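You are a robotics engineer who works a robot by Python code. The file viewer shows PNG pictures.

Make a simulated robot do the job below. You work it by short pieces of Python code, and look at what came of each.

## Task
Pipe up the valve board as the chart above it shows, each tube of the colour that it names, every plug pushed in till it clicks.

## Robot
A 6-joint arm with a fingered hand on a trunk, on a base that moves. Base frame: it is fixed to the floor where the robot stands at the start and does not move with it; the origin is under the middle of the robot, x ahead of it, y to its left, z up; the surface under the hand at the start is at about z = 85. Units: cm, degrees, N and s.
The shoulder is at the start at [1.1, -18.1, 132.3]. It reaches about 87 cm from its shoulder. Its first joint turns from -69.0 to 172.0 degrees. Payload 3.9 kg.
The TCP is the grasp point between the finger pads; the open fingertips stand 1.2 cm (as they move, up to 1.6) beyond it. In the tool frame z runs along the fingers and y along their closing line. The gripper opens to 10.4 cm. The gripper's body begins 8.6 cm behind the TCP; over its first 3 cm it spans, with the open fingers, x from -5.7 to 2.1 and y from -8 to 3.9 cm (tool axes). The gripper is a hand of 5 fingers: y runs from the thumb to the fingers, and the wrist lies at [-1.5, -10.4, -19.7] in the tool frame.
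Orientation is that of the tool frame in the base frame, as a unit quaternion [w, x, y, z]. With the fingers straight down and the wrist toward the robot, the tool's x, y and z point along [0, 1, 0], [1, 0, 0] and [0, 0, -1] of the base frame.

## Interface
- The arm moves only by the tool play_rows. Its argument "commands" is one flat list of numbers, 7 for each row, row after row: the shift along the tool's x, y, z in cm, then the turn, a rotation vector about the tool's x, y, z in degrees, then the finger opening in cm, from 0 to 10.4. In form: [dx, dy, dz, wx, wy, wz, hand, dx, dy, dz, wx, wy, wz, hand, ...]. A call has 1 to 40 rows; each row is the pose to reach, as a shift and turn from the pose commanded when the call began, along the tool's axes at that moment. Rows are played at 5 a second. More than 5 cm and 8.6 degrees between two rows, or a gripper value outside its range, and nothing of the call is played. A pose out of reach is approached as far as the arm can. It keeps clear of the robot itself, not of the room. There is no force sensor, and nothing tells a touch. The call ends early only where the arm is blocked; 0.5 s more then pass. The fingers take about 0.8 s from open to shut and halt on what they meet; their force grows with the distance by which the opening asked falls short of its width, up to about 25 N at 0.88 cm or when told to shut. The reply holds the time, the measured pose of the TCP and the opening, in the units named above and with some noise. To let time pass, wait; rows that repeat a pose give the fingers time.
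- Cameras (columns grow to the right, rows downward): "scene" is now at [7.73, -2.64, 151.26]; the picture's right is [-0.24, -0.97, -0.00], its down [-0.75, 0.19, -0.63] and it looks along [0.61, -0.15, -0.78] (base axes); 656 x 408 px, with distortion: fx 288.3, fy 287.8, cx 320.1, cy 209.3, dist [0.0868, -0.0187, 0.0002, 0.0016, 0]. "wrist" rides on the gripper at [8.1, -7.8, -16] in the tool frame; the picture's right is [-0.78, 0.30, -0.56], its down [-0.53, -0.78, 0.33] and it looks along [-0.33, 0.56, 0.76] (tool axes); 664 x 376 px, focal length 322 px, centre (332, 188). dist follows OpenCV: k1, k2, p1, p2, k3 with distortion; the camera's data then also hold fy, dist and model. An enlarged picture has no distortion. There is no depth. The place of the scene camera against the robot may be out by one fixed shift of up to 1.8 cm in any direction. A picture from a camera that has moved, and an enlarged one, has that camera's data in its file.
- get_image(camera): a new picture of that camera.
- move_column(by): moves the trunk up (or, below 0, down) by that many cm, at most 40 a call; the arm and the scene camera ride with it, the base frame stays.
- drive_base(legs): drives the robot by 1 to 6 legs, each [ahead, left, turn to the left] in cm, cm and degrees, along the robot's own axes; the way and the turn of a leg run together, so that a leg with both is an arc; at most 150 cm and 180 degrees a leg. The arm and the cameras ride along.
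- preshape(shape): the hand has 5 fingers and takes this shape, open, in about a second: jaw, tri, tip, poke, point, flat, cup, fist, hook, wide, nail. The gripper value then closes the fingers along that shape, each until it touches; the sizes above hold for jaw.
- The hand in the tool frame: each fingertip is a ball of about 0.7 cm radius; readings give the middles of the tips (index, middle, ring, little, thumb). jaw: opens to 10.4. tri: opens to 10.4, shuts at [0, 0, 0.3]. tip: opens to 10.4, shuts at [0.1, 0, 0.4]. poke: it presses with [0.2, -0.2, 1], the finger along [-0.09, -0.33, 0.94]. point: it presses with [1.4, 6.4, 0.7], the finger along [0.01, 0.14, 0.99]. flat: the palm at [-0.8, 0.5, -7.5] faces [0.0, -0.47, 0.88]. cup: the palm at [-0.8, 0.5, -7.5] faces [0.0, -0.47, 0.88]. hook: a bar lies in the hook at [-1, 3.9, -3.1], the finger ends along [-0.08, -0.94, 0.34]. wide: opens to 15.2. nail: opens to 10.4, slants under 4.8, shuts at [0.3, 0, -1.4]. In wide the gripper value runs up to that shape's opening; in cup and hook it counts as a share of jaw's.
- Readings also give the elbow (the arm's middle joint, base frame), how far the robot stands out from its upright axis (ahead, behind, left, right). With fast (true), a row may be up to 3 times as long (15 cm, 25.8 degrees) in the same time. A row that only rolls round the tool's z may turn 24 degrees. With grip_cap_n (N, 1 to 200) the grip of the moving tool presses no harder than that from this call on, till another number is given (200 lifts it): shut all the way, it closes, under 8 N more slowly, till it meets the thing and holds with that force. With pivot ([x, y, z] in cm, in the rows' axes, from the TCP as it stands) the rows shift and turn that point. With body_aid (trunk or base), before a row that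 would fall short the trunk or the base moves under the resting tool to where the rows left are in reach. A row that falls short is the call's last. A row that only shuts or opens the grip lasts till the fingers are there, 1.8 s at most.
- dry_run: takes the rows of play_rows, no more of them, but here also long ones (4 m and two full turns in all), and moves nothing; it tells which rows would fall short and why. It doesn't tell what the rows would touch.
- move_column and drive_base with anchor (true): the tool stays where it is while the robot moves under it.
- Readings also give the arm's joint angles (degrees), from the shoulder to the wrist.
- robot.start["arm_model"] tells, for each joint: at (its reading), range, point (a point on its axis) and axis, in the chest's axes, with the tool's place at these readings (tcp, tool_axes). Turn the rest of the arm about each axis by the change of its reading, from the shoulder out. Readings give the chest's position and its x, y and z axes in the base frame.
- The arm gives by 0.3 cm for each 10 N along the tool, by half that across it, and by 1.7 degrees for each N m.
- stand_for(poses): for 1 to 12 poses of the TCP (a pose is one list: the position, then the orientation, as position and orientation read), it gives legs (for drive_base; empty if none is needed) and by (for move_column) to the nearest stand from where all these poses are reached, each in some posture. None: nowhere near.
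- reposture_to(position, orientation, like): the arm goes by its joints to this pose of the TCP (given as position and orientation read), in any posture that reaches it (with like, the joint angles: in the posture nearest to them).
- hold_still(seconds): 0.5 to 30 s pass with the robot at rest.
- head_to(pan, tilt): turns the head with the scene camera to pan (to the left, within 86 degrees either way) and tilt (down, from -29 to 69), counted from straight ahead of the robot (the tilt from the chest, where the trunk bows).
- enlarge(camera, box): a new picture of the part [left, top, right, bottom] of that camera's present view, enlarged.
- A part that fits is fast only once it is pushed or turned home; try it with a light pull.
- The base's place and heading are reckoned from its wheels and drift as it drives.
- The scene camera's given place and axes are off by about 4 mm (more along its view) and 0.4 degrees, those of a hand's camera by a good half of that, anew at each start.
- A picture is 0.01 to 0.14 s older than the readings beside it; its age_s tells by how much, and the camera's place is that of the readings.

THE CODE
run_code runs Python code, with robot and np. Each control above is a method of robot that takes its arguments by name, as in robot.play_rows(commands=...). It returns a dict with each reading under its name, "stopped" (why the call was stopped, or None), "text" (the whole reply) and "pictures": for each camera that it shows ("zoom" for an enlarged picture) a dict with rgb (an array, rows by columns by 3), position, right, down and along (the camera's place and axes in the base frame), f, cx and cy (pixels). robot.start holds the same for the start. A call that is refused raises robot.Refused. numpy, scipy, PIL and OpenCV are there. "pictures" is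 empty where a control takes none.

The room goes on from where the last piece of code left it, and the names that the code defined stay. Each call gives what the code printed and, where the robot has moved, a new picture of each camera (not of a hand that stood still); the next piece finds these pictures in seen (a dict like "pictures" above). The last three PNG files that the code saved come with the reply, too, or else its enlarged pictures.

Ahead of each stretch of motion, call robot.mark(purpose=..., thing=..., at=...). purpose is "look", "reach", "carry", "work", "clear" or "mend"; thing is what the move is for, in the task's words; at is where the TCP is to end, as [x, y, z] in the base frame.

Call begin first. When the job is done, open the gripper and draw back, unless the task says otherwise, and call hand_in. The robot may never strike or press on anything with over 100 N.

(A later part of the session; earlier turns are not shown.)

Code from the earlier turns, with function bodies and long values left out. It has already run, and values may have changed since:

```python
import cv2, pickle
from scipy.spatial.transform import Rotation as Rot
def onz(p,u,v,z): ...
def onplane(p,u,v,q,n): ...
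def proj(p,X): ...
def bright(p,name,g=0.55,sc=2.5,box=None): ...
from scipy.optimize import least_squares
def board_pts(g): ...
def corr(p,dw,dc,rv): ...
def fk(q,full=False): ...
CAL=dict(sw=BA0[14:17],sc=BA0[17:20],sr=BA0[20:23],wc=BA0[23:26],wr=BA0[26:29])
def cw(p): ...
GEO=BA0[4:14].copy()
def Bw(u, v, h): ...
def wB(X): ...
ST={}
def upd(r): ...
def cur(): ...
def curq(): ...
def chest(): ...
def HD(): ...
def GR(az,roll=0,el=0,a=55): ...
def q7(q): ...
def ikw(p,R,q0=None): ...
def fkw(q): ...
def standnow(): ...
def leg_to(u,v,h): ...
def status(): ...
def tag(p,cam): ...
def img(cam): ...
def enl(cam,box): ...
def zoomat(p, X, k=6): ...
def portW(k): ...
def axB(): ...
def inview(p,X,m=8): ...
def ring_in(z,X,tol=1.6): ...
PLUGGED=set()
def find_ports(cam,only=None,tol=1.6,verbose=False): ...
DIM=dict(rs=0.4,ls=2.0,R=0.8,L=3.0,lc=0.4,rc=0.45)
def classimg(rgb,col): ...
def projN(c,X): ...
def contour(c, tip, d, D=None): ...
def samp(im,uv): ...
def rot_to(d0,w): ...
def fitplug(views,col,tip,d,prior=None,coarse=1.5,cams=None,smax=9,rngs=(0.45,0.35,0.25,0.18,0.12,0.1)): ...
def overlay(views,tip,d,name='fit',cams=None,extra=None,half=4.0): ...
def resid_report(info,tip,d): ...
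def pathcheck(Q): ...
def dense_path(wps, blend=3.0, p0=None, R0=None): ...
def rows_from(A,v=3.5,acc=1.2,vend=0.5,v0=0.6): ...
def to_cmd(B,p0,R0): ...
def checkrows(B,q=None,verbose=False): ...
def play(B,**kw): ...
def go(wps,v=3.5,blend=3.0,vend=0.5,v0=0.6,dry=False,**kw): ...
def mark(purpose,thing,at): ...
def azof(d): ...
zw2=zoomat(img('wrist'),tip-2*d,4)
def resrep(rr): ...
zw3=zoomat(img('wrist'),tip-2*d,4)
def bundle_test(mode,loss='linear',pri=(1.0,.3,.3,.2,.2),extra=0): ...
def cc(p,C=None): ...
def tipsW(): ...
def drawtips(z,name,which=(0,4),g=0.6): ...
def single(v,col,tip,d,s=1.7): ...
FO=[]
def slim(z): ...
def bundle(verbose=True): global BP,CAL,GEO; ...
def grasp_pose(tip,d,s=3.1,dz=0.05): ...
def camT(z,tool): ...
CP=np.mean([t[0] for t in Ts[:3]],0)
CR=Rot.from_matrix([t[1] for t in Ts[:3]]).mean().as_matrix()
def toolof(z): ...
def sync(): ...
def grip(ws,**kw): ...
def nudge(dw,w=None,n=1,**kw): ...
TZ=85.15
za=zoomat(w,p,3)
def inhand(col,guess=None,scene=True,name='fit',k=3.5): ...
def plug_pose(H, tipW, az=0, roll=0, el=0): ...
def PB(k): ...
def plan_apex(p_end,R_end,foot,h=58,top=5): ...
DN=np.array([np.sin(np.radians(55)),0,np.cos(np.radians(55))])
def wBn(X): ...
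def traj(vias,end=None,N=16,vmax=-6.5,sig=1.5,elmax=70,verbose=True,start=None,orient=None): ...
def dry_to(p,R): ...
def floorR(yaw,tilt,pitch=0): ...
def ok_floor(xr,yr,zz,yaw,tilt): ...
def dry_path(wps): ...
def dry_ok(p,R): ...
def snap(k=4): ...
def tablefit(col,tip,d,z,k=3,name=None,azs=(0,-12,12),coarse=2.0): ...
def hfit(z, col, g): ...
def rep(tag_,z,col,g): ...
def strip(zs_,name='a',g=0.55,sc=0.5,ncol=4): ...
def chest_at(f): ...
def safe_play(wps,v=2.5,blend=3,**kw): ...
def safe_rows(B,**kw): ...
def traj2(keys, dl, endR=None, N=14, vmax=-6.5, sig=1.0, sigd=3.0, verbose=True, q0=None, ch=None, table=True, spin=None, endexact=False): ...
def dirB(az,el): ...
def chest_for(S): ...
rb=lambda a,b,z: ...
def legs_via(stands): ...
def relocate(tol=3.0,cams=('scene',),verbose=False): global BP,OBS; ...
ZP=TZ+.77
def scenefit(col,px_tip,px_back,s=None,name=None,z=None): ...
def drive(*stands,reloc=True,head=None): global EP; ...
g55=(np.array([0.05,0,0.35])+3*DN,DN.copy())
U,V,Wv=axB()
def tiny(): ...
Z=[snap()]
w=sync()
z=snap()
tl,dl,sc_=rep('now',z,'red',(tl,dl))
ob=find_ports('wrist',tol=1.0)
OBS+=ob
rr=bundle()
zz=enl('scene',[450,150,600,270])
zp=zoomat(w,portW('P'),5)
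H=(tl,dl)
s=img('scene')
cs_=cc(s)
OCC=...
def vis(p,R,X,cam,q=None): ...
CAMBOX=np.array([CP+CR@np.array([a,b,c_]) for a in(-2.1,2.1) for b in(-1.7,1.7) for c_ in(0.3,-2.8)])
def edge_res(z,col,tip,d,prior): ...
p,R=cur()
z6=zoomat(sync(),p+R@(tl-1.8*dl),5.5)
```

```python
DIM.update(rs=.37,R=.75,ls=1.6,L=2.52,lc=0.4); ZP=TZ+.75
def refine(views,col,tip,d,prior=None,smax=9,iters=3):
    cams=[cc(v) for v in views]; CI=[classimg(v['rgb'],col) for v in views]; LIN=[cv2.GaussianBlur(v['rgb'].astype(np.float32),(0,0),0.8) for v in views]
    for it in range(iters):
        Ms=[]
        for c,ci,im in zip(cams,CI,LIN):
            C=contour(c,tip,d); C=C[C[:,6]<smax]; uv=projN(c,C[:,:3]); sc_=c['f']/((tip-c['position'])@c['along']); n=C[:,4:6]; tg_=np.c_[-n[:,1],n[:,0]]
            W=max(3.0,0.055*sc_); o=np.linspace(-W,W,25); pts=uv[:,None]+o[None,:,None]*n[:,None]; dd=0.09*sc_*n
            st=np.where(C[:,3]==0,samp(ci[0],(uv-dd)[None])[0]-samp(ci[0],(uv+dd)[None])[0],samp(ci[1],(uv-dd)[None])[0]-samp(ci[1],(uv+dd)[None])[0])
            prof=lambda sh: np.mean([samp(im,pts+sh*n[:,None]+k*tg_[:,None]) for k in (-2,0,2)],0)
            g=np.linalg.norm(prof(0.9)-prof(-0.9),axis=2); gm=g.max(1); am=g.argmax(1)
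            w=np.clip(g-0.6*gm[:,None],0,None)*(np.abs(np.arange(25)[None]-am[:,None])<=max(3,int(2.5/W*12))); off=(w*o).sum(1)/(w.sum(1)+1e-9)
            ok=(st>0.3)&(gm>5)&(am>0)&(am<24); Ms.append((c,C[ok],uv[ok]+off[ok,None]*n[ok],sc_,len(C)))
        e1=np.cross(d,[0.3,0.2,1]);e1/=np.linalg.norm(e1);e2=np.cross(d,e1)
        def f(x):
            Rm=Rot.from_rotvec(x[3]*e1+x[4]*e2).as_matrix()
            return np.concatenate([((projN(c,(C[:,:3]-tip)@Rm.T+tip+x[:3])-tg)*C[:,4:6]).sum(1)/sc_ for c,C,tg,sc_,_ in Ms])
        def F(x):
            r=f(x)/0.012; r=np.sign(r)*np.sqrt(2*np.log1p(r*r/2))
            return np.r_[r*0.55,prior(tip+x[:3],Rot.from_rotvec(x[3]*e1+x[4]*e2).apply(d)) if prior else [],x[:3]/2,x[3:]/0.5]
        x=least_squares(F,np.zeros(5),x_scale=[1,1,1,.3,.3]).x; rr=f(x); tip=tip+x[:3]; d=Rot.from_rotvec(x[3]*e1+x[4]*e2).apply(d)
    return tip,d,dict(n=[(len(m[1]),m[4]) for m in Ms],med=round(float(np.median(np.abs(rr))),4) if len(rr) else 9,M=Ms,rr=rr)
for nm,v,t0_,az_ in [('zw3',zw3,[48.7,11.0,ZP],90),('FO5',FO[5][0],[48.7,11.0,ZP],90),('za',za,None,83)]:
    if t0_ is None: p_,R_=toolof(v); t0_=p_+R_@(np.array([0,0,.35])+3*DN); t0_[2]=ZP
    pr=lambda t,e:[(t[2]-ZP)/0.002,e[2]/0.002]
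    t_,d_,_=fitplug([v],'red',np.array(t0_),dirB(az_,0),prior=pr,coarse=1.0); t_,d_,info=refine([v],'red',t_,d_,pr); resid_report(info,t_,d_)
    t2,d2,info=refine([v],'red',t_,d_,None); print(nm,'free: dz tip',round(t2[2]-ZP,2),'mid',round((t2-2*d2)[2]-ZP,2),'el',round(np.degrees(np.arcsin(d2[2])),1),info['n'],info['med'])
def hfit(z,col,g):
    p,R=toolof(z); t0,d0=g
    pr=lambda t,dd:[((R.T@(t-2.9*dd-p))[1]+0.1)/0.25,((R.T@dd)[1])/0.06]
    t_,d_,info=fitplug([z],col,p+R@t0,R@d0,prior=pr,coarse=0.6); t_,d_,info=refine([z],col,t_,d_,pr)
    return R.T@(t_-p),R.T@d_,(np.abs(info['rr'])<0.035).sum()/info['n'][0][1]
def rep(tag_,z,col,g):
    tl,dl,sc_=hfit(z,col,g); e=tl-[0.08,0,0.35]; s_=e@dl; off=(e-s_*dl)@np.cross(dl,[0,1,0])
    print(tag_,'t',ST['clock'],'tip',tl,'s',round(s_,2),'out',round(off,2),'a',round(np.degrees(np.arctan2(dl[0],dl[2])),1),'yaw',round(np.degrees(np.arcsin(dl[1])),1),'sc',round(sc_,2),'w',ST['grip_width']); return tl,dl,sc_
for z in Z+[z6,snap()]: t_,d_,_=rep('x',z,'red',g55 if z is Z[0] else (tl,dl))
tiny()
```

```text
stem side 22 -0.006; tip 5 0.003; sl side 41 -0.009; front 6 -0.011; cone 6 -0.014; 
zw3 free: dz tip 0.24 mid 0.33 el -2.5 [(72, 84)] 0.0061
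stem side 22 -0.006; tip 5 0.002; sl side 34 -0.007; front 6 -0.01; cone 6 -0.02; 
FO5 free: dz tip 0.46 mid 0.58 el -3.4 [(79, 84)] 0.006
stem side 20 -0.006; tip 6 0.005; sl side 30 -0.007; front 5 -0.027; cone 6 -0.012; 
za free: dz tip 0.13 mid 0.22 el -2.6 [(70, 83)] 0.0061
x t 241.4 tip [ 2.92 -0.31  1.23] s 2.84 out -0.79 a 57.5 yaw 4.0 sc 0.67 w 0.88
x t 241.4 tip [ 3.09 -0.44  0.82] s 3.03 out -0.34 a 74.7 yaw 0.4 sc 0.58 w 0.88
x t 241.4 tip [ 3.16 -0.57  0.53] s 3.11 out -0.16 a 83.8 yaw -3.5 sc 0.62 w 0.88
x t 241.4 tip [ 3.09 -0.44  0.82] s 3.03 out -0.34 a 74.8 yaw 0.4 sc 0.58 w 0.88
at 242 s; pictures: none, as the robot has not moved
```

```python
DIM.update(rs=.376,R=.758,ls=1.585,L=2.55,lc=0.4)
for nm,v,t0_,az_ in [('zw3',zw3,[48.7,11.0,ZP],90),('FO5',FO[5][0],[48.7,11.0,ZP],90),('za',za,None,83)]:
    if t0_ is None: p_,R_=toolof(v); t0_=p_+R_@(np.array([0,0,.35])+3*DN); t0_[2]=ZP
    pr=lambda t,e:[(t[2]-ZP)/0.002,e[2]/0.002]
    t_,d_,_=fitplug([v],'red',np.array(t0_),dirB(az_,0),prior=pr,coarse=1.0); t_,d_,info=refine([v],'red',t_,d_,pr)
    t2,d2,info=refine([v],'red',t_,d_,None); print(nm,'free: dz tip',round(t2[2]-ZP,2),'mid',round((t2-2*d2)[2]-ZP,2),'el',round(np.degrees(np.arcsin(d2[2])),1),info['n'],info['med'])
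for z in Z+[z6,snap()]: t_,d_,_=rep('x',z,'red',g55 if z is Z[0] else (tl,dl))
p_,R_=toolof(z6); t_,d_,_=hfit(z6,'red',(tl,dl)); overlay([z6],p_+R_@t_,R_@d_,'a',half=2.8)
```

```text
zw3 free: dz tip 0.14 mid 0.18 el -1.0 [(70, 82)] 0.0062
FO5 free: dz tip 0.21 mid 0.25 el -1.1 [(76, 82)] 0.0076
za free: dz tip 0.03 mid 0.05 el -0.5 [(71, 84)] 0.0069
x t 241.4 tip [ 2.87 -0.25  1.37] s 2.9 out -0.57 a 58.9 yaw 3.3 sc 0.67 w 0.88
x t 241.4 tip [ 3.02 -0.34  1.06] s 3.02 out -0.12 a 74.2 yaw 0.7 sc 0.59 w 0.88
x t 241.4 tip [ 3.03 -0.35  1.02] s 3.0 out -0.26 a 72.2 yaw 1.5 sc 0.6 w 0.88
x t 241.4 tip [ 3.02 -0.34  1.06] s 3.02 out -0.12 a 74.2 yaw 0.7 sc 0.59 w 0.88
at 242 s; pictures: a.png
```

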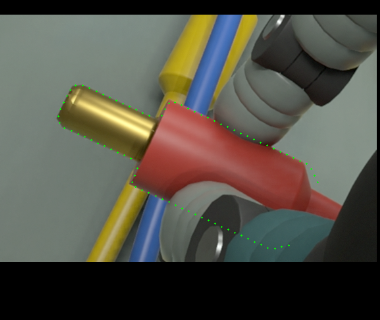

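```python
H=(np.array([3.0,-0.3,1.12]),np.array([np.sin(np.radians(73)),0.01,np.cos(np.radians(73))])); H=(H[0],H[1]/np.linalg.norm(H[1])); sync()
for ro in (20,30,40):
    pe,Re=plug_pose(H,portW('P')-1.6*V,roll=ro,el=7); q,e=ikw(pe,Re); print(ro,q.round(0),vis(pe,Re,portW('P')-2*V,cs_['position'],q),wBn(pe+CAMBOX@Re.T)[:,1].max())
pe,Re=plug_pose(H,portW('P')-1.6*V,roll=38,el=7)
go([(pe,Re)],v=2.2,vend=0.3)
def look(col,g,port=None,name='fit',k=4.5,scene=True,pr_=True):
    w=sync(); p,R=cur(); tipw=p+R@g[0]; zw=zoomat(w,tipw-1.0*(R@g[1]),k); tl,dl,sc_=hfit(zw,col,g); vs=[zw]; tip,d=p+R@tl,R@dl; txt=''
    if scene:
        s=img('scene')
        if inview(s,tipw): vs.append(zoomat(s,tipw,6))
    ex=[portW(port)] if port else None
    overlay(vs,tip+0*d,d,name,extra=ex,half=3.2)
    e=tl-[0.08,0,0.35]; s_=e@dl; off=(e-s_*dl)@np.cross(dl,[0,1,0])
    if pr_: print('t',ST['clock'],'tool tip',tl,'s',round(s_,2),'out',round(off,2),'a',round(np.degrees(np.arctan2(dl[0],dl[2])),1),'sc',round(sc_,2),'| rel port',(wB(tip)-PB(port)) if port else '','az',round(azof(d),1),'el',round(np.degrees(np.arcsin(d[2])),1))
    return (tl,dl),vs,sc_
H2,vs,_=look('red',H,'P')
```

```text
20 [ 23.  39.  67.  16. -75. 104.] -5.477111946441017 -1.6397026349381103
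30 [ 24.  43.  64.  31. -73. 101.] 2.1091546741868203 -1.605484539494666
40 [ 26.  46.  58.  44. -72.  95.] 11.11181814641746 -1.5019145248709664
11 rows; err uvh [ 0.04 -0.06 -0.03] ang 0.16 w 0.88 tcp [ 0.42 -4.82  6.75]
t 244.5 tool tip [ 2.83 -0.38  1.45] s 2.94 out -0.27 a 62.8 sc 0.62 | rel port [-0.37 -1.6  -0.33] az 5.4 el -1.9
at 245 s; pictures: scene, wrist, fit.png
```

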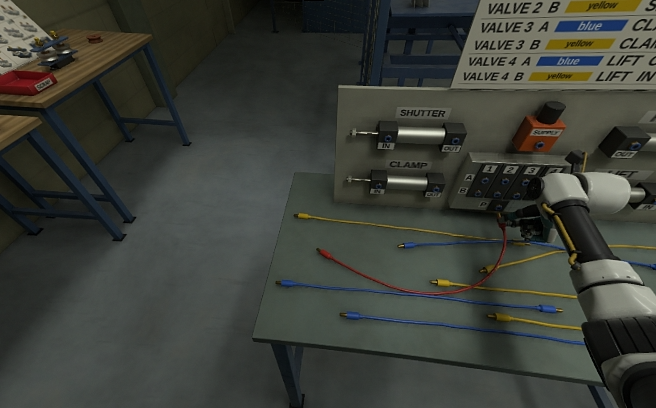

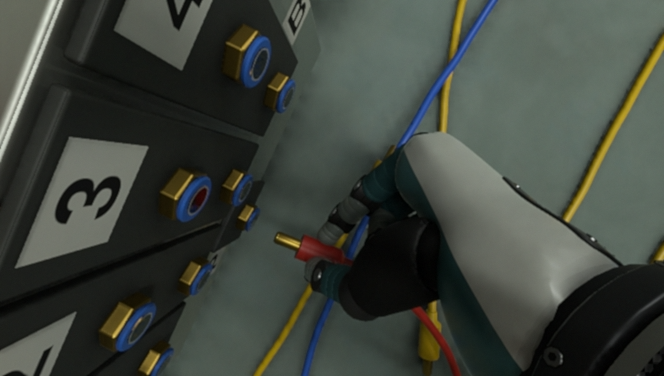

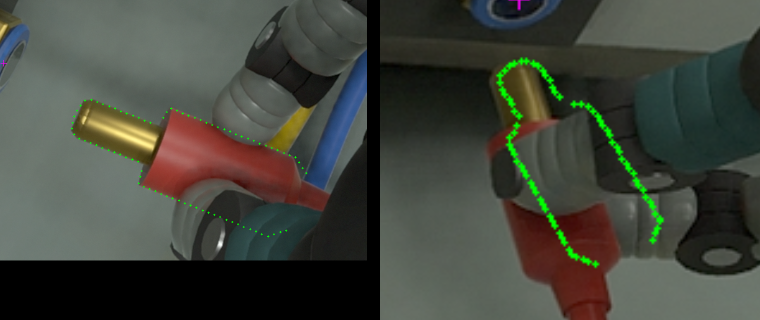

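```python
def tie(z,port):
    # turn the picture's camera a little so that the ports near `port` project where they are seen
    z.pop('fix',None); c=cc(z); dv=[];wt=[]
    for k in board_pts(GEO):
        X=portW(k); dist=np.linalg.norm(X-portW(port))
        if k in PLUGGED or dist>7.5 or not inview(z,X,10): continue
        b=ring_in(z,X,0.5)
        if b: dv.append(b[1]-proj(c,X)); wt.append(1/(1+dist/2.5)**2*(1 if abs(b[2]-1)<0.12 else 0.3))
    if not dv: return None
    m=np.average(dv,axis=0,weights=wt); z['fix']=m; return m*((portW(port)-c['position'])@c['along'])/c['f'],len(dv)
def cc(p,C=None):
    C=C or CAL
    q=corr(p,0,C['wc'],C['wr']) if p['cam']=='wrist' else corr(p,C['sw'],C['sc'],C['sr'])
    if 'fix' in p: q['cx']=q['cx']+p['fix'][0]; q['cy']=q['cy']+p['fix'][1]
    return q
def look(col,g,port=None,name='fit',k=4.0,scene=True,dotie=True,smax=9):
    w=sync(); p,R=cur(); tipw=p+R@g[0]; dw=R@g[1]; near=port is not None and np.linalg.norm(tipw-portW(port))<5
    ctr=(tipw-1.2*dw+portW(port))/2 if near else tipw-1.5*dw
    vs=[zoomat(w,ctr,k)]
    if scene:
        s=img('scene')
        if inview(s,tipw): vs.append(zoomat(s,ctr,6))
    ties=[tie(v,port) for v in vs] if (near and dotie) else []
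    pr=lambda t,dd:[((R.T@(t-2.9*dd-p))[1]+0.1)/0.3,((R.T@dd)[1])/0.12]
    t_,d_,_=fitplug(vs[:1],col,tipw,dw,prior=pr,coarse=0.6,smax=smax); cands=[]
    if len(vs)>1:
        ray_=t_-cc(vs[0])['position']; ray_/=np.linalg.norm(ray_); ax=np.cross(ray_,d_); ax/=np.linalg.norm(ax)
        for da in (0,-10,10):
            d2=Rot.from_rotvec(ax*np.radians(da)).apply(d_)
            a_,b_,_=fitplug(vs,col,t_,d2,prior=pr,coarse=0.5,smax=smax,rngs=(.35,.25,.18,.12)); a_,b_,info=refine(vs,col,a_,b_,pr,smax=smax,iters=2)
            cands.append(((np.abs(info['rr'])<0.04).sum(),a_,b_,info))
        _,tip,d,info=max(cands,key=lambda c:c[0])
    else: tip,d,info=refine(vs,col,t_,d_,pr,smax=smax)
    good=[];i0=0
    for m in info['M']: good.append(int((np.abs(info['rr'][i0:i0+len(m[1])])<0.04).sum())); i0+=len(m[1])
    tl,dl=R.T@(tip-p),R.T@d; e=tl-[0.08,0,0.35]; s_=e@dl; off=(e-s_*dl)@np.cross(dl,[0,1,0])
    if name: overlay(vs,tip,d,name,extra=[portW(port)] if near else None,half=3.6)
    print('t',ST['clock'],'tool tip',tl,'s',round(s_,2),'out',round(off,2),'a',round(np.degrees(np.arctan2(dl[0],dl[2])),1),'yaw',round(np.degrees(np.arcsin(dl[1])),1),'pts',good,'| rel port',(wB(tip)-PB(port)) if port else '','az',round(azof(d),1),'el',round(np.degrees(np.arcsin(d[2])),1),'ties',[(t[0].round(2).tolist(),t[1]) if t else None for t in ties])
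    return dict(H=(tl,dl),tip=tip,d=d,good=good,views=vs,rel=(wB(tip)-PB(port)) if port else None)
L=look('red',H2,'P')
```

```text
t 244.5 tool tip [ 2.8  -0.39  1.55] s 2.96 out 0.41 a 74.2 yaw -3.2 pts [54, 37] | rel port [-0.44 -1.6  -0.4 ] az 2.4 el 10.1 ties [([0.01, -0.04], 1), ([-0.05, -0.02], 3)]
at 245 s; pictures: fit.png
```

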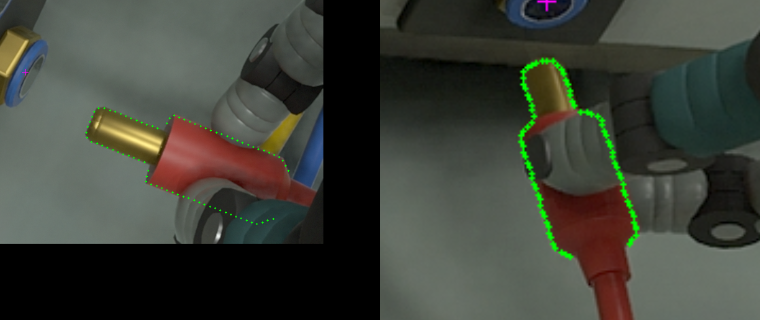

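```python
def boxes():
    Bx=[('board',[-46,5.6,0],[46,9,36.5]),('chart',[-22,5.6,36],[22,9,75]),('manifold',[-12.6,1.1,4],[12.2,6,21]),('supply',[-3.3,1.1,24.5],[3.3,6,33.2]),('knob',[-2,1.3,33],[2,5.5,38]),('table',[-60,-39,-4],[60,19,0])]
    for k in ('HOOD','LIFT','SHUT','CLAMP'):
        a,b=PB(k+'_OUT'),PB(k+'_IN'); Bx.append((k,[min(a[0],b[0])-2.7,1.0,a[2]-3.4],[max(a[0],b[0])+2.7,6,a[2]+2.8]))
    for k in board_pts(GEO):
        a=PB(k); Bx.append(('port'+k,a+[-.85,-4.0 if k in PLUGGED else -0.1,-.85],a+[.85,1.1,.85]))
    return Bx
gx=np.array([CP+CR@np.array([a,b,c_]) for a in(-2.0,0,2.0) for b in(-1.6,0,1.6) for c_ in(0.3,-1.2,-2.7)])
HS=np.vstack([np.c_[gx,np.zeros(len(gx))],OCC[:10],OCC[11:],[[-1,2.2,-3,.9],[-2.7,1.8,-3.6,.9],[-4.3,1.5,-4.6,.9],[-4.5,1.5,-8,1.3]]])
def clearance(p,R,skip=()):
    X=wBn(p+HS[:,:3]@R.T); out=[]
    for nm,lo,hi in boxes():
        if nm in skip: continue
        dd=np.linalg.norm(np.maximum(np.maximum(np.array(lo)-X,X-np.array(hi)),0),axis=1)-HS[:,3]; i=dd.argmin(); out.append((round(float(dd[i]),1),nm,'cam' if i<27 else int(i-27)))
    return sorted(out,key=lambda o:o[0])[:2]
H=L['H']
for ro in (38,44,50):
    for el in (2,6):
        pe,Re=plug_pose(H,portW('P')+1.7*V,roll=ro,el=0)
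        pe,Re=plug_pose((H[0],Rot.from_euler('y',-el,degrees=True).apply(H[1])),portW('P')+1.7*V,roll=ro); q,e=ikw(pe,Re); print(ro,el,q.round(0),round(e,1),clearance(pe,Re,('portP',)))
tiny()
```

```text
38 2 [ 60.  37.  16.  20. -69.  84.] 0.3 [(0.0, 'supply', 'cam'), (1.1, 'board', 'cam')]
38 6 [ 47.  39.  35.  27. -74.  93.] 0.0 [(0.0, 'supply', 'cam'), (1.4, 'port2B', 1)]
44 2 [ 64.  38.   9.  25. -69.  79.] 2.1 [(1.1, 'board', 'cam'), (1.2, 'port3B', 1)]
44 6 [ 58.  39.  17.  29. -69.  85.] 0.1 [(1.5, 'manifold', 0), (1.5, 'port3B', 1)]
50 2 [ 60.  40.  15.  34. -75.  79.] 3.0 [(1.0, 'port3B', 1), (1.1, 'board', 'cam')]
50 6 [ 65.  40.   6.  32. -67.  78.] 2.0 [(1.3, 'port3B', 1), (1.5, 'manifold', 0)]
at 245 s; pictures: none, as the robot has not moved
```

```python
upd(robot.move_column(by=-5,anchor=True)); sync()
def Hm(H,el): return (H[0],Rot.from_euler('y',-el,degrees=True).apply(H[1]))
pe,Re=plug_pose(Hm(H,3),portW('P')-0.55*V,roll=46); pf,Rf=plug_pose(Hm(H,3),portW('P')+1.7*V,roll=46); print(ikw(pf,Rf),clearance(pf,Rf,('portP',)))
go([(pe,Re)],v=1.2,vend=0.3)
L=look('red',H,'P')
```

```text
(array([ 61.48,  41.47,  22.33,  29.56, -79.26,  83.87]), np.float64(0.019348209395045012)) [(1.2, 'port3B', 1), (1.5, 'board', 'cam')]
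6 rows; err uvh [ 0.47 -0.15 -0.05] ang 0.37 w 0.02 tcp [ 1.03 -3.86  7.41]
numpy/_core/fromnumeric.py:3860: RuntimeWarning: Mean of empty slice.
  return _methods._mean(a, axis=axis, dtype=dtype,
numpy/_core/_methods.py:144: RuntimeWarning: invalid value encountered in scalar divide
  ret = ret.dtype.type(ret / rcount)
t 248.9 tool tip [ 3.42 -0.1   2.1 ] s 3.49 out 1.43 a 84.7 yaw -0.0 pts [0, 2] | rel port [ 0.13  0.15 -0.47] az -11.5 el 7.0 ties [None, ([-0.06, -0.01], 3)]
at 250 s; pictures: scene, wrist, fit.png
```

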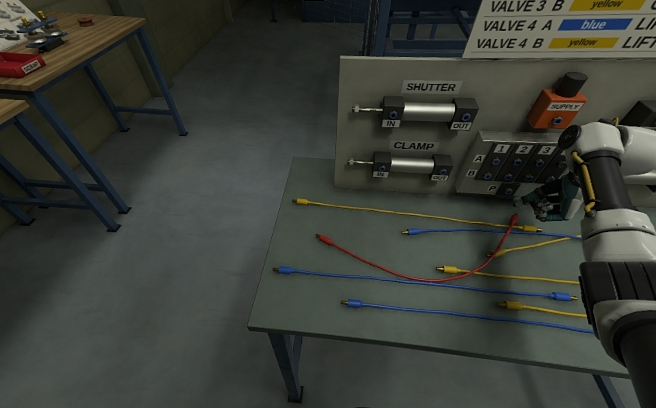

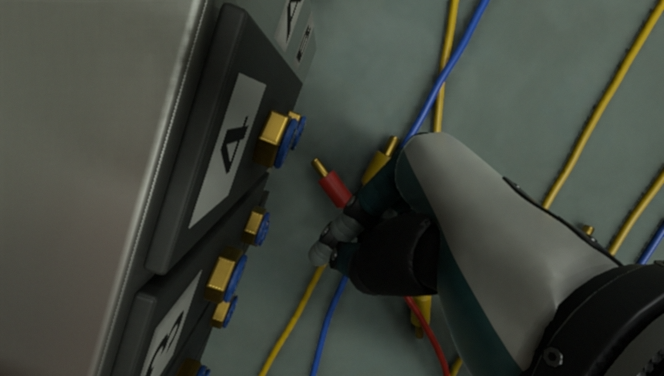

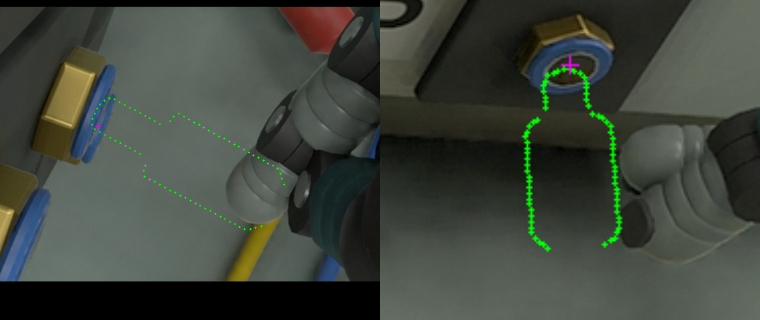

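```python
s=img('scene'); t0_=onz(cc(s),515,213,ZP+0.4); print(wB(t0_),wB(onz(cc(s),512,227,ZP+0.4)))
mark('mend','red tube plug',t0_-3*V)
p,R=cur(); go([(p-4*V+[0,0,1],Rot.from_matrix(R).as_matrix(),3.4),(Bw(2,-9,7.5),GR(-8,15),3.4)],v=2.5,blend=2)
w=sync(); zw=zoomat(w,t0_-3*V,2.5); zs=zoomat(img('scene'),t0_-3*V,5); bright(zw,'a',g=0.7,sc=1); bright(zs,'b',g=0.7,sc=1)
```

```text
[ 3.73 -1.41  1.15] [ 1.38 -6.5   1.15]
11 rows; err uvh [-0.    0.05  0.03] ang 0.34 w 3.5 tcp [ 2.   -8.95  7.53]
at 255 s; pictures: scene, wrist, a.png, b.png
```

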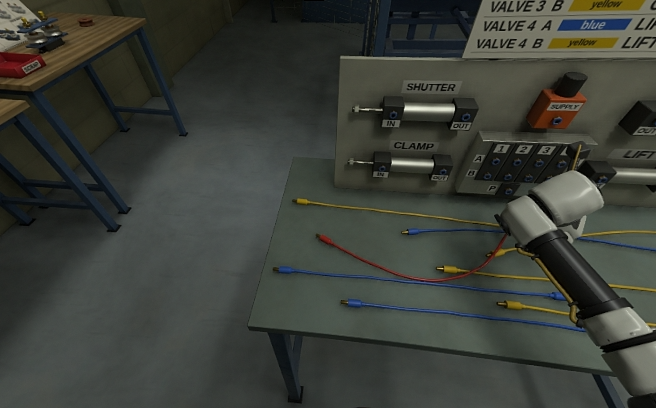

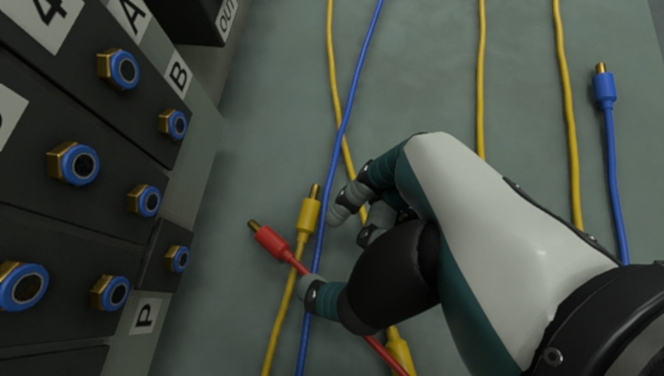

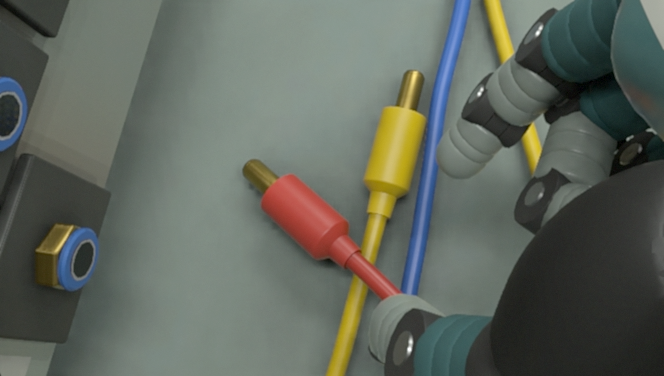

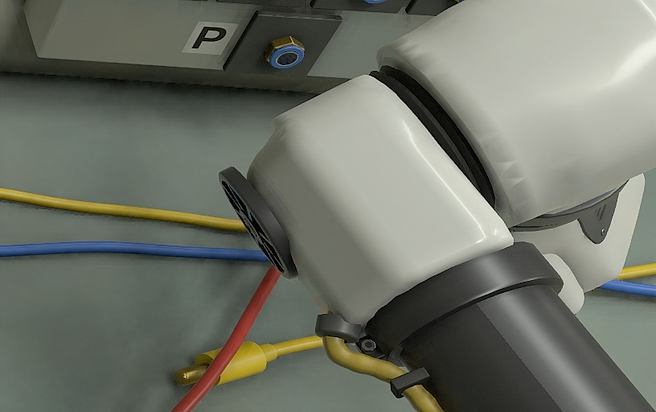

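```python
def tablefit(col,tip,d,z=None,k=3,name=None,azs=(0,-12,12),coarse=2.0,elsig=0.02,w=None,zsig=0.02):
    z=z or ZP; w=w or sync(); zw=zoomat(w,tip-2.5*d,k); bestf=None; pr=lambda t,e:[((t-1.6*e)[2]-z)/zsig,e[2]/elsig]
    for da in azs:
        dd=Rot.from_euler('z',da,degrees=True).apply(np.r_[d[:2],0]/np.linalg.norm(d[:2]))
        t_,d_,info=fitplug([zw],col,np.r_[tip[:2],z]+2.5*(dd-d)*[1,1,0],dd,prior=pr,coarse=coarse)
        sc_=(np.abs(info['rr'])<0.05).sum()/info['n'][0][1]
        if bestf is None or sc_>bestf[0]: bestf=(sc_,t_,d_)
        if sc_>0.7: break
    t_,d_,info=refine([zw],col,bestf[1],bestf[2],pr,iters=2)
    print('plug',wB(t_),'az',round(azof(d_),1),'el',round(np.degrees(np.arcsin(d_[2])),1),'score',round(bestf[0],2))
    if name: overlay([zw],t_,d_,name)
    return t_,d_,bestf[0]
t0_=onz(cc(zw),248,165,ZP); d0_=t0_-onz(cc(zw),345,250,ZP); d0_/=np.linalg.norm(d0_)
FT,FD,_=tablefit('red',t0_,d0_,elsig=0.15,name='fit')
t1=onz(cc(zw),415,72,ZP); d1=t1-onz(cc(zw),382,200,ZP); d1/=np.linalg.norm(d1); YT,YD,_=tablefit('yellow',t1,d1)
Rg=GR(azof(FD)); Gp=FT-2.9*FD; print('G',wB(Gp)); 
for s_ in (1.6,3,4.1,5.3): print(np.round([(YT-s_*YD-Gp)@FD,(YT-s_*YD-Gp)@Rg[:,1]],2))
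tcp=Gp-0.34*Rg[:,2]; print(ikw(tcp,Rg),clearance(tcp,Rg,('table',)))
```

```text
plug [ 4.25 -1.2   0.55] az -31.4 el -7.7 score 1.0
plug [ 8.3  -6.37  0.74] az -93.9 el -0.6 score 1.0
G [ 2.76 -3.65  0.93]
[-0.14  4.73]
[-0.78  3.49]
[-1.29  2.51]
[-1.84  1.45]
(array([ 39.7 ,  24.12,  37.56, -31.25, -77.55, 142.8 ]), np.float64(0.0009456444323939659)) [(0.5, 'manifold', 'cam'), (0.6, 'port1A', 'cam')]
at 255 s; pictures: fit.png
```

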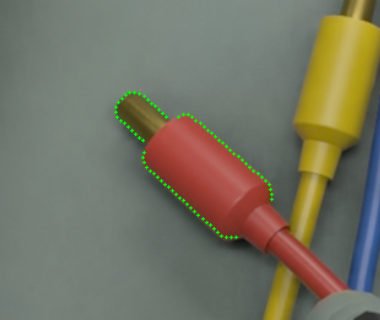

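```python
Rg=GR(-22); tcp=Gp-0.34*Rg[:,2]; tcp[2]=TZ+1.13; print(ikw(tcp,Rg),clearance(tcp,Rg,('table',)))
go([(tcp+[0,0,3.2]-0.8*V,Rg,2.5),(tcp+[0,0,2],Rg,2.5)],v=2,blend=1)
FT,FD,_=tablefit('red',FT,FD,elsig=0.15); Gp=FT-2.9*FD; tcp=Gp-0.34*Rg[:,2]; tcp[2]=TZ+1.1
go([(tcp,Rg,2.5)],v=0.8,vend=0.25)
FT,FD,_=tablefit('red',FT,FD,elsig=0.15,name='fit'); p,R=cur(); print('mid in tool',R.T@(FT-2.9*FD-p),'dir',R.T@FD,tipsW()[[0,4],2]-TZ,ST['fingertips'])
```

```text
(array([ 32.01,  26.22,  49.05, -26.99, -74.74, 134.99]), np.float64(0.001208900901282493)) [(1.3, 'port1A', 'cam'), (2.2, 'manifold', 'cam')]
7 rows; err uvh [ 0.17 -0.03 -0.14] ang 0.29 w 2.41 tcp [ 2.85 -3.86  2.99]
plug [ 4.43 -1.2   0.54] az -30.9 el -7.7 score 0.74
3 rows; err uvh [ 0.01 -0.2   0.26] ang 0.39 w 2.41 tcp [ 2.89 -4.04  1.36]
plug [ 4.34 -1.29  0.56] az -30.7 el -7.0 score 1.0
mid in tool [-0.04 -0.04  0.44] dir [0.73 0.14 0.66] [1.   1.09] [[0.02, 2.02, 0.39], [-0.89, -0.35, -4.71], [-2.5, -0.75, -5.51], [-3.69, -0.8, -6.21], [0.04, -2.05, 0.26]]
at 259 s; pictures: scene, wrist, fit.png
```

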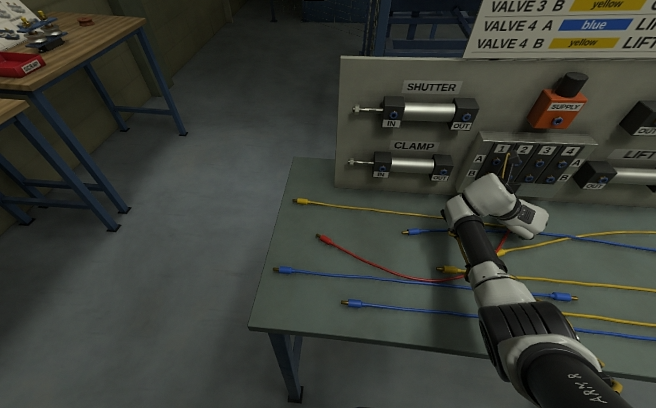

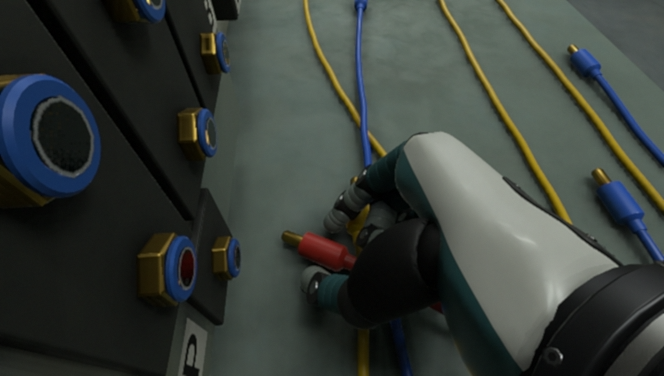

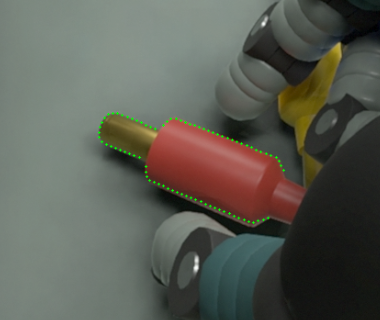

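```python
nudge([0,0,-0.22]); sync(); print(wB(cur()[0]),tipsW()[[0,4],2]-TZ)
r=grip([0],grip_cap_n=5); mark('carry','red tube plug',portW('P'))
g=(np.array([0,-0.04,0.4])+2.9*np.array([.75,0.05,.66]),np.array([.75,0.05,.66]))
nudge(np.array([0,0,1.2])-0.8*V,n=2,grip_cap_n=8); Z=[snap()]; tl,dl,sc_=rep('lifted',Z[-1],'red',g)
r=grip([0]*2,grip_cap_n=15); r=grip([0]*2,grip_cap_n=25); Z.append(snap()); tl,dl,sc_=rep('25N',Z[-1],'red',(tl,dl)); strip(Z,sc=0.7)
```

```text
[ 2.86 -3.94  1.17] [0.88 0.9 ]
lifted t 261.7 tip [ 2.33 -0.04  1.93] s 2.72 out -0.29 a 48.9 yaw 3.5 sc 0.75 w 0.71
25N t 263.5 tip [ 2.35 -0.1   1.89] s 2.72 out -0.32 a 49.0 yaw 1.9 sc 0.72 w 0.84
at 264 s; pictures: scene, wrist, a.png
```

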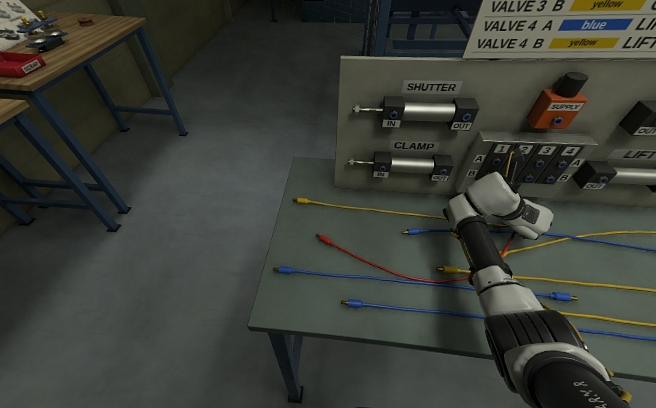

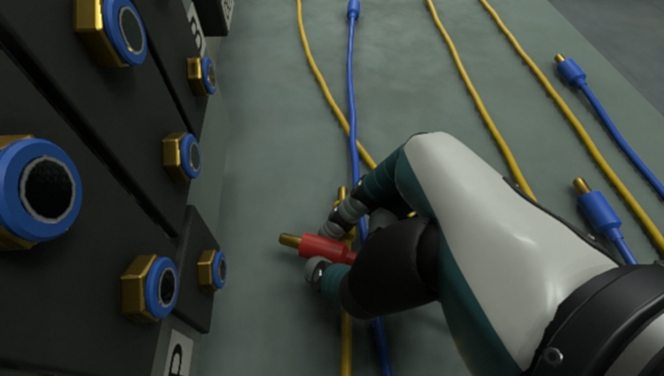

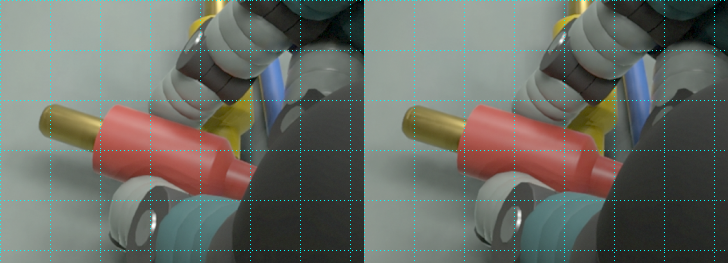

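```python
H=(tl,dl); sync(); cam=cc(img('scene'))['position']
for ro in (20,26,32,38,44):
    pe,Re=plug_pose(H,portW('P')-1.1*V,roll=ro); q,e=ikw(pe,Re); vv=vis(pe,Re,portW('P')-1.8*V,cam,q); pf=pe+2.8*V; print(ro,round(vv),ikw(pf,Re)[0].round(0),clearance(pf,Re,('portP',)))
    if vv>6: break
ROLL=ro; p,R=cur()
go([((p+pe)/2-1.2*V+[0,0,0.8],(Rot.from_matrix([R,Re]).mean()).as_matrix()),(pe,Re)],v=2.6,vend=0.3)
L=look('red',H,'P')
```

```text
20 -8 [ 20.  41.  75.  12. -67. 121.] [(1.4, 'manifold', 4), (2.1, 'port2B', 1)]
26 -5 [ 19.  43.  75.  20. -67. 122.] [(1.4, 'manifold', 4), (2.1, 'port2B', 1)]
32 -2 [ 19.  46.  75.  28. -65. 122.] [(1.4, 'manifold', 4), (2.1, 'port2B', 1)]
38 2 [ 19.  48.  74.  36. -64. 121.] [(1.4, 'manifold', 4), (2.1, 'port2B', 1)]
44 0 [ 19.  50.  72.  44. -63. 120.] [(1.4, 'manifold', 4), (2.1, 'port2B', 1)]
12 rows; err uvh [ 0.12 -0.13  0.15] ang 0.49 w 0.83 tcp [ 0.18 -4.24  7.15]
t 267.2 tool tip [2.58 0.03 1.84] s 2.9 out -0.15 a 56.2 yaw 2.5 pts [63, 21] | rel port [ 0.23 -1.06  0.12] az -5.3 el 4.8 ties [([0.05, 0.01], 2), ([-0.06, -0.02], 3)]
at 268 s; pictures: scene, wrist, fit.png
```

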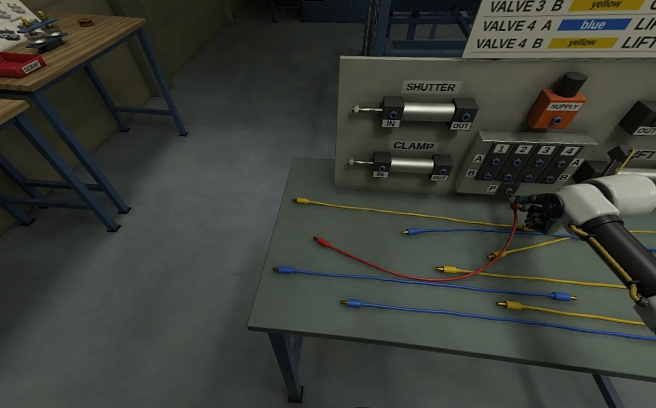

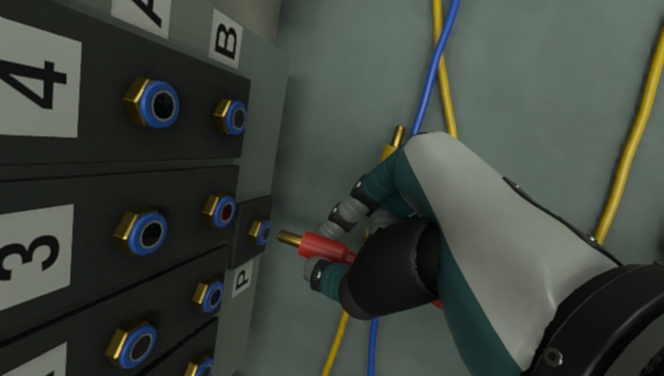

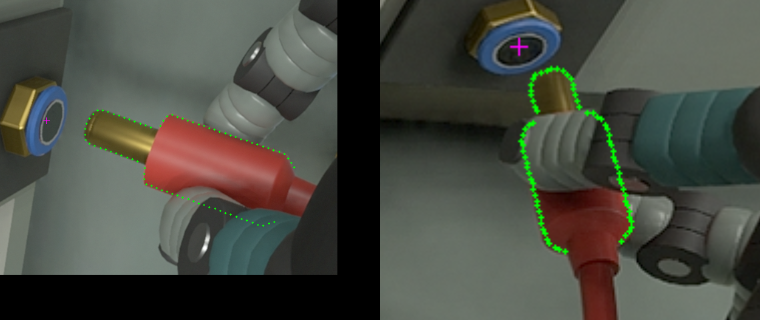

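```python
def align(L,port,v,ang=True,v_=1.0):
    p,R=cur(); d=L['d']; U,V,W=axB(); ax=np.cross(d,V); s=np.linalg.norm(ax)
    dR=Rot.from_rotvec(ax/s*np.arcsin(s)).as_matrix() if ang else np.eye(3); Rn=dR@R
    return portW(port)+v*V-Rn@L['H'][0],Rn
pe,Re=align(L,'P',-0.45); go([(pe,Re)],v=1.0,vend=0.25)
L=look('red',L['H'],'P')
```

```text
4 rows; err uvh [ 0.05 -0.05  0.1 ] ang 0.43 w 0.82 tcp [ 0.19 -3.66  7.32]
t 269.9 tool tip [2.56 0.   1.7 ] s 2.83 out -0.04 a 60.5 yaw -0.5 pts [64, 44] | rel port [-0.01 -0.53  0.18] az -0.9 el 5.4 ties [([-0.03, 0.04], 2), ([-0.07, -0.04], 3)]
at 270 s; pictures: scene, wrist, fit.png
```

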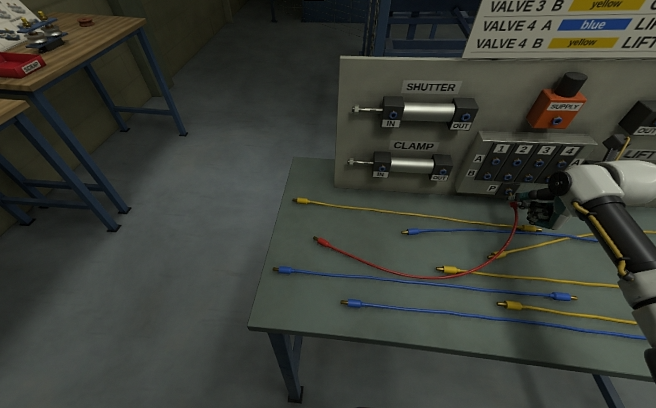

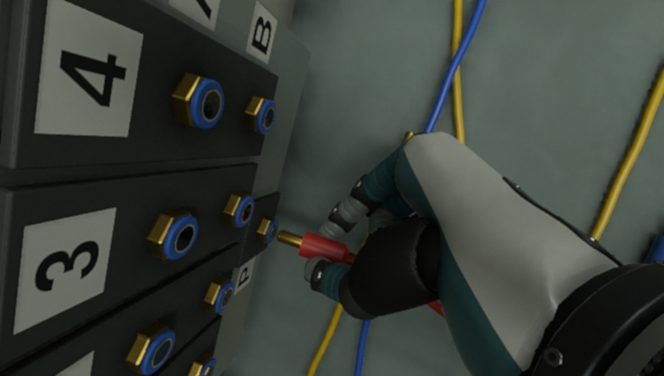

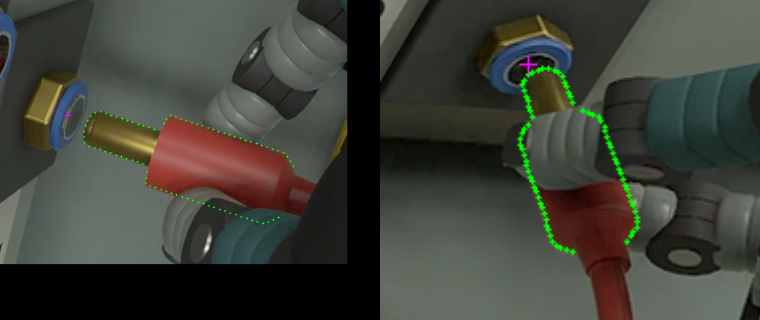

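```python
mark('work','red tube plug into P',cur()[0]+2.1*V)
nudge(-L['rel'][0]*U-L['rel'][2]*Wv+0.15*V); nudge(1.0*V,n=3); 
L2=look('red',L['H'],'P',dotie=False); print(wB(cur()[0]))
```

```text
t 272.1 tool tip [ 2.5  -0.25  1.77] s 2.81 out 0.05 a 60.5 yaw -4.4 pts [53, 20] | rel port [-0.05  0.31 -0.01] az 1.8 el 7.7 ties []
[ 0.28 -2.74  7.01]
at 273 s; pictures: scene, wrist, fit.png
```

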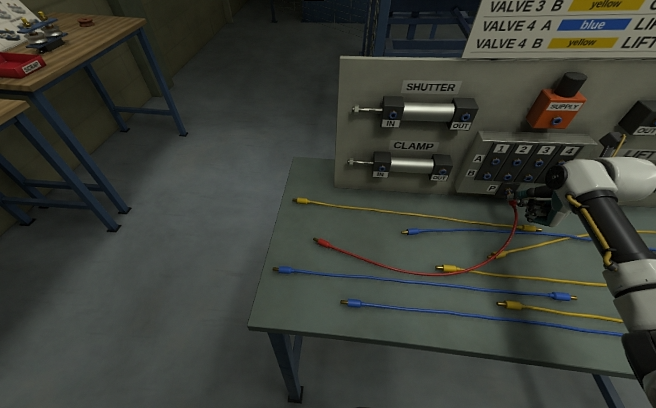

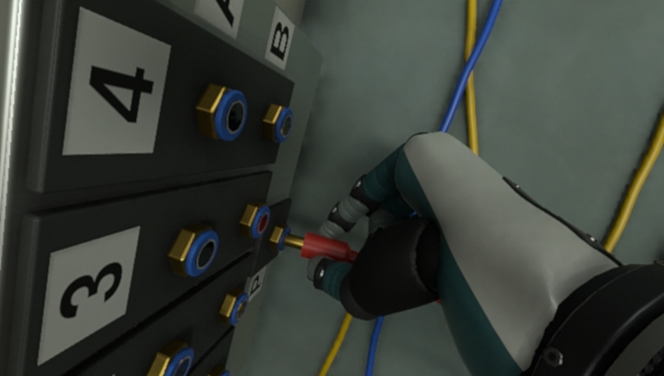

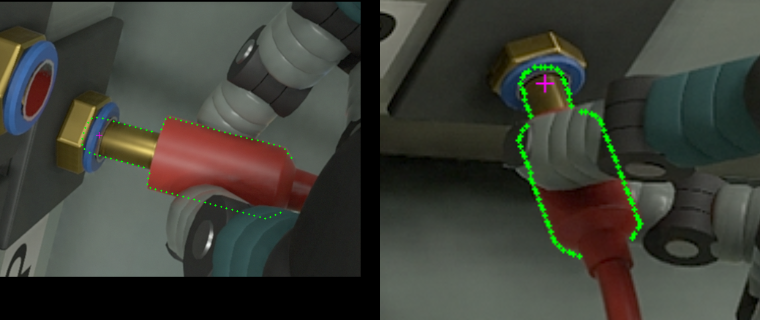

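```python
nudge(0.33*Wv-0.08*U+0.1*V); nudge(0.7*V,n=2)
L3=look('red',L2['H'],'P',dotie=False); print(wB(cur()[0]))
```

```text
t 274.3 tool tip [2.32 0.01 1.88] s 2.71 out 0.1 a 57.8 yaw -1.8 pts [44, 14] | rel port [-0.01  0.96 -0.02] az 1.8 el 3.7 ties []
[ 0.27 -2.02  7.33]
at 274 s; pictures: scene, wrist, fit.png
```

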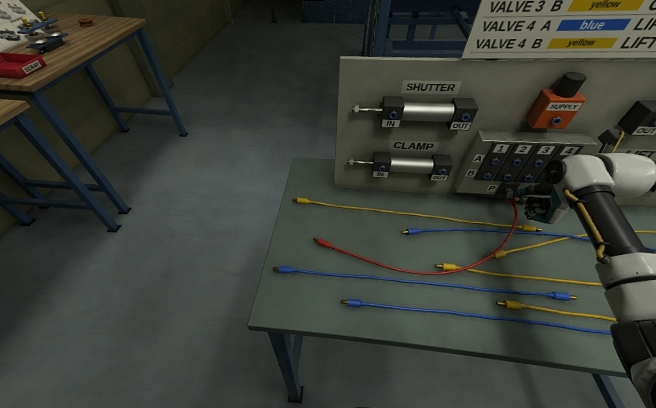

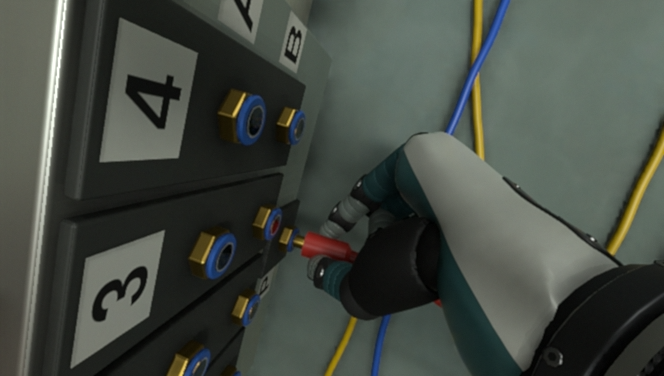

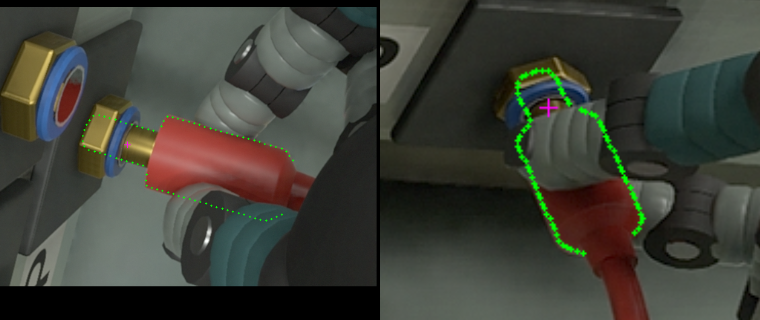

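```python
def depth(col,port,g,k=4.0):
    # axial place of a plug that sits in the port, from the hand camera
    w=sync(); p,R=cur(); U,V,W=axB(); X=portW(port); z=zoomat(w,X-1.2*V,k); v0=(p+R@g[0]-X)@V
    pr=lambda t,d:[((t-X)@U)/0.05,(t-X)[2]/0.05,(d@U)/0.05,d[2]/0.05]
    t_,d_,_=fitplug([z],col,X+v0*V,V,prior=pr,coarse=0.7); t_,d_,info=refine([z],col,t_,d_,pr,iters=2)
    return (t_-X)@V,z,t_,d_
Z=[]
for i in range(2):
    nudge(0.45*V+(0.08*Wv if i==0 else 0),n=2); dp,z,t_,d_=depth('red','P',L3['H']); Z.append(z); p,R=cur(); print('tip v',round(dp,2),'tcp',wB(p),'tip in tool',R.T@(t_-p))
strip(Z,sc=0.8)
```

```text
tip v 0.84 tcp [ 0.09 -2.04  7.37] tip in tool [2.28 0.01 1.78]
tip v 0.87 tcp [ 0.28 -1.58  7.34] tip in tool [ 1.89 -0.1   1.59]
at 276 s; pictures: scene, wrist, a.png
```

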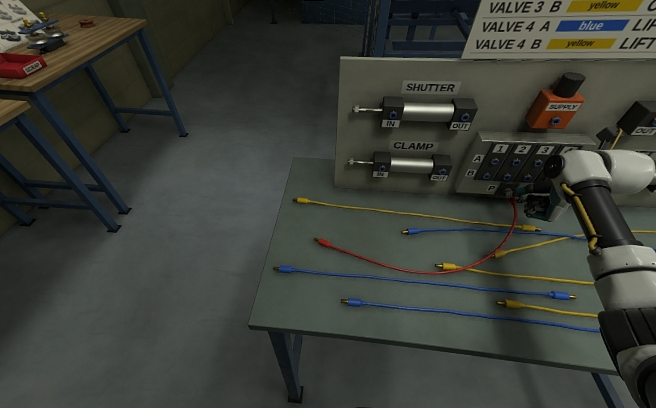

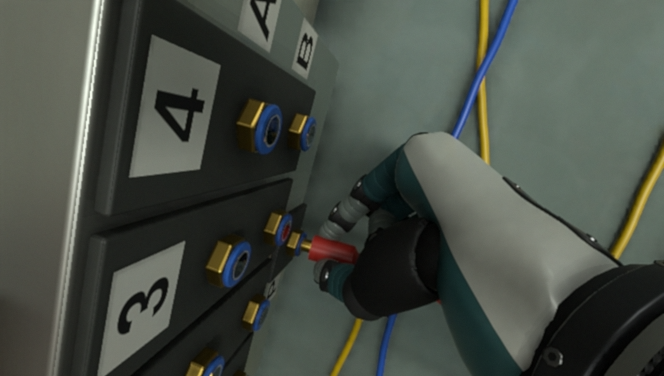

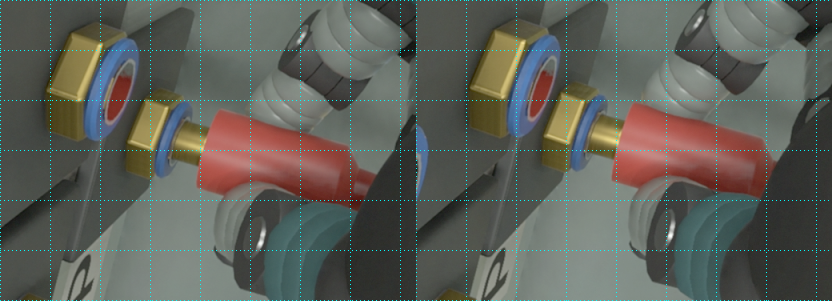

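```python
g=(R.T@(t_-p),R.T@d_); Z=[]
for dv in (-0.55,-0.6):
    nudge(dv*V,n=2,grip_cap_n=6); dp,z,t_,d_=depth('red','P',g); Z.append(z); p,R=cur(); g=(R.T@(t_-p),R.T@d_); print('tip v',round(dp,2),'tcp',wB(p),'tip in tool',g[0],'az',azof(d_),'el',np.degrees(d_[2]))
strip(Z,sc=0.8)
```

```text
tip v 0.92 tcp [ 0.23 -1.51  7.28] tip in tool [ 1.91 -0.04  1.51] az 0.1761248462812905 el 0.27681573235973816
tip v 0.85 tcp [ 0.08 -1.79  7.48] tip in tool [2.04 0.17 1.68] az -1.8428376715197363 el -0.15557640619912216
at 278 s; pictures: scene, wrist, a.png
```

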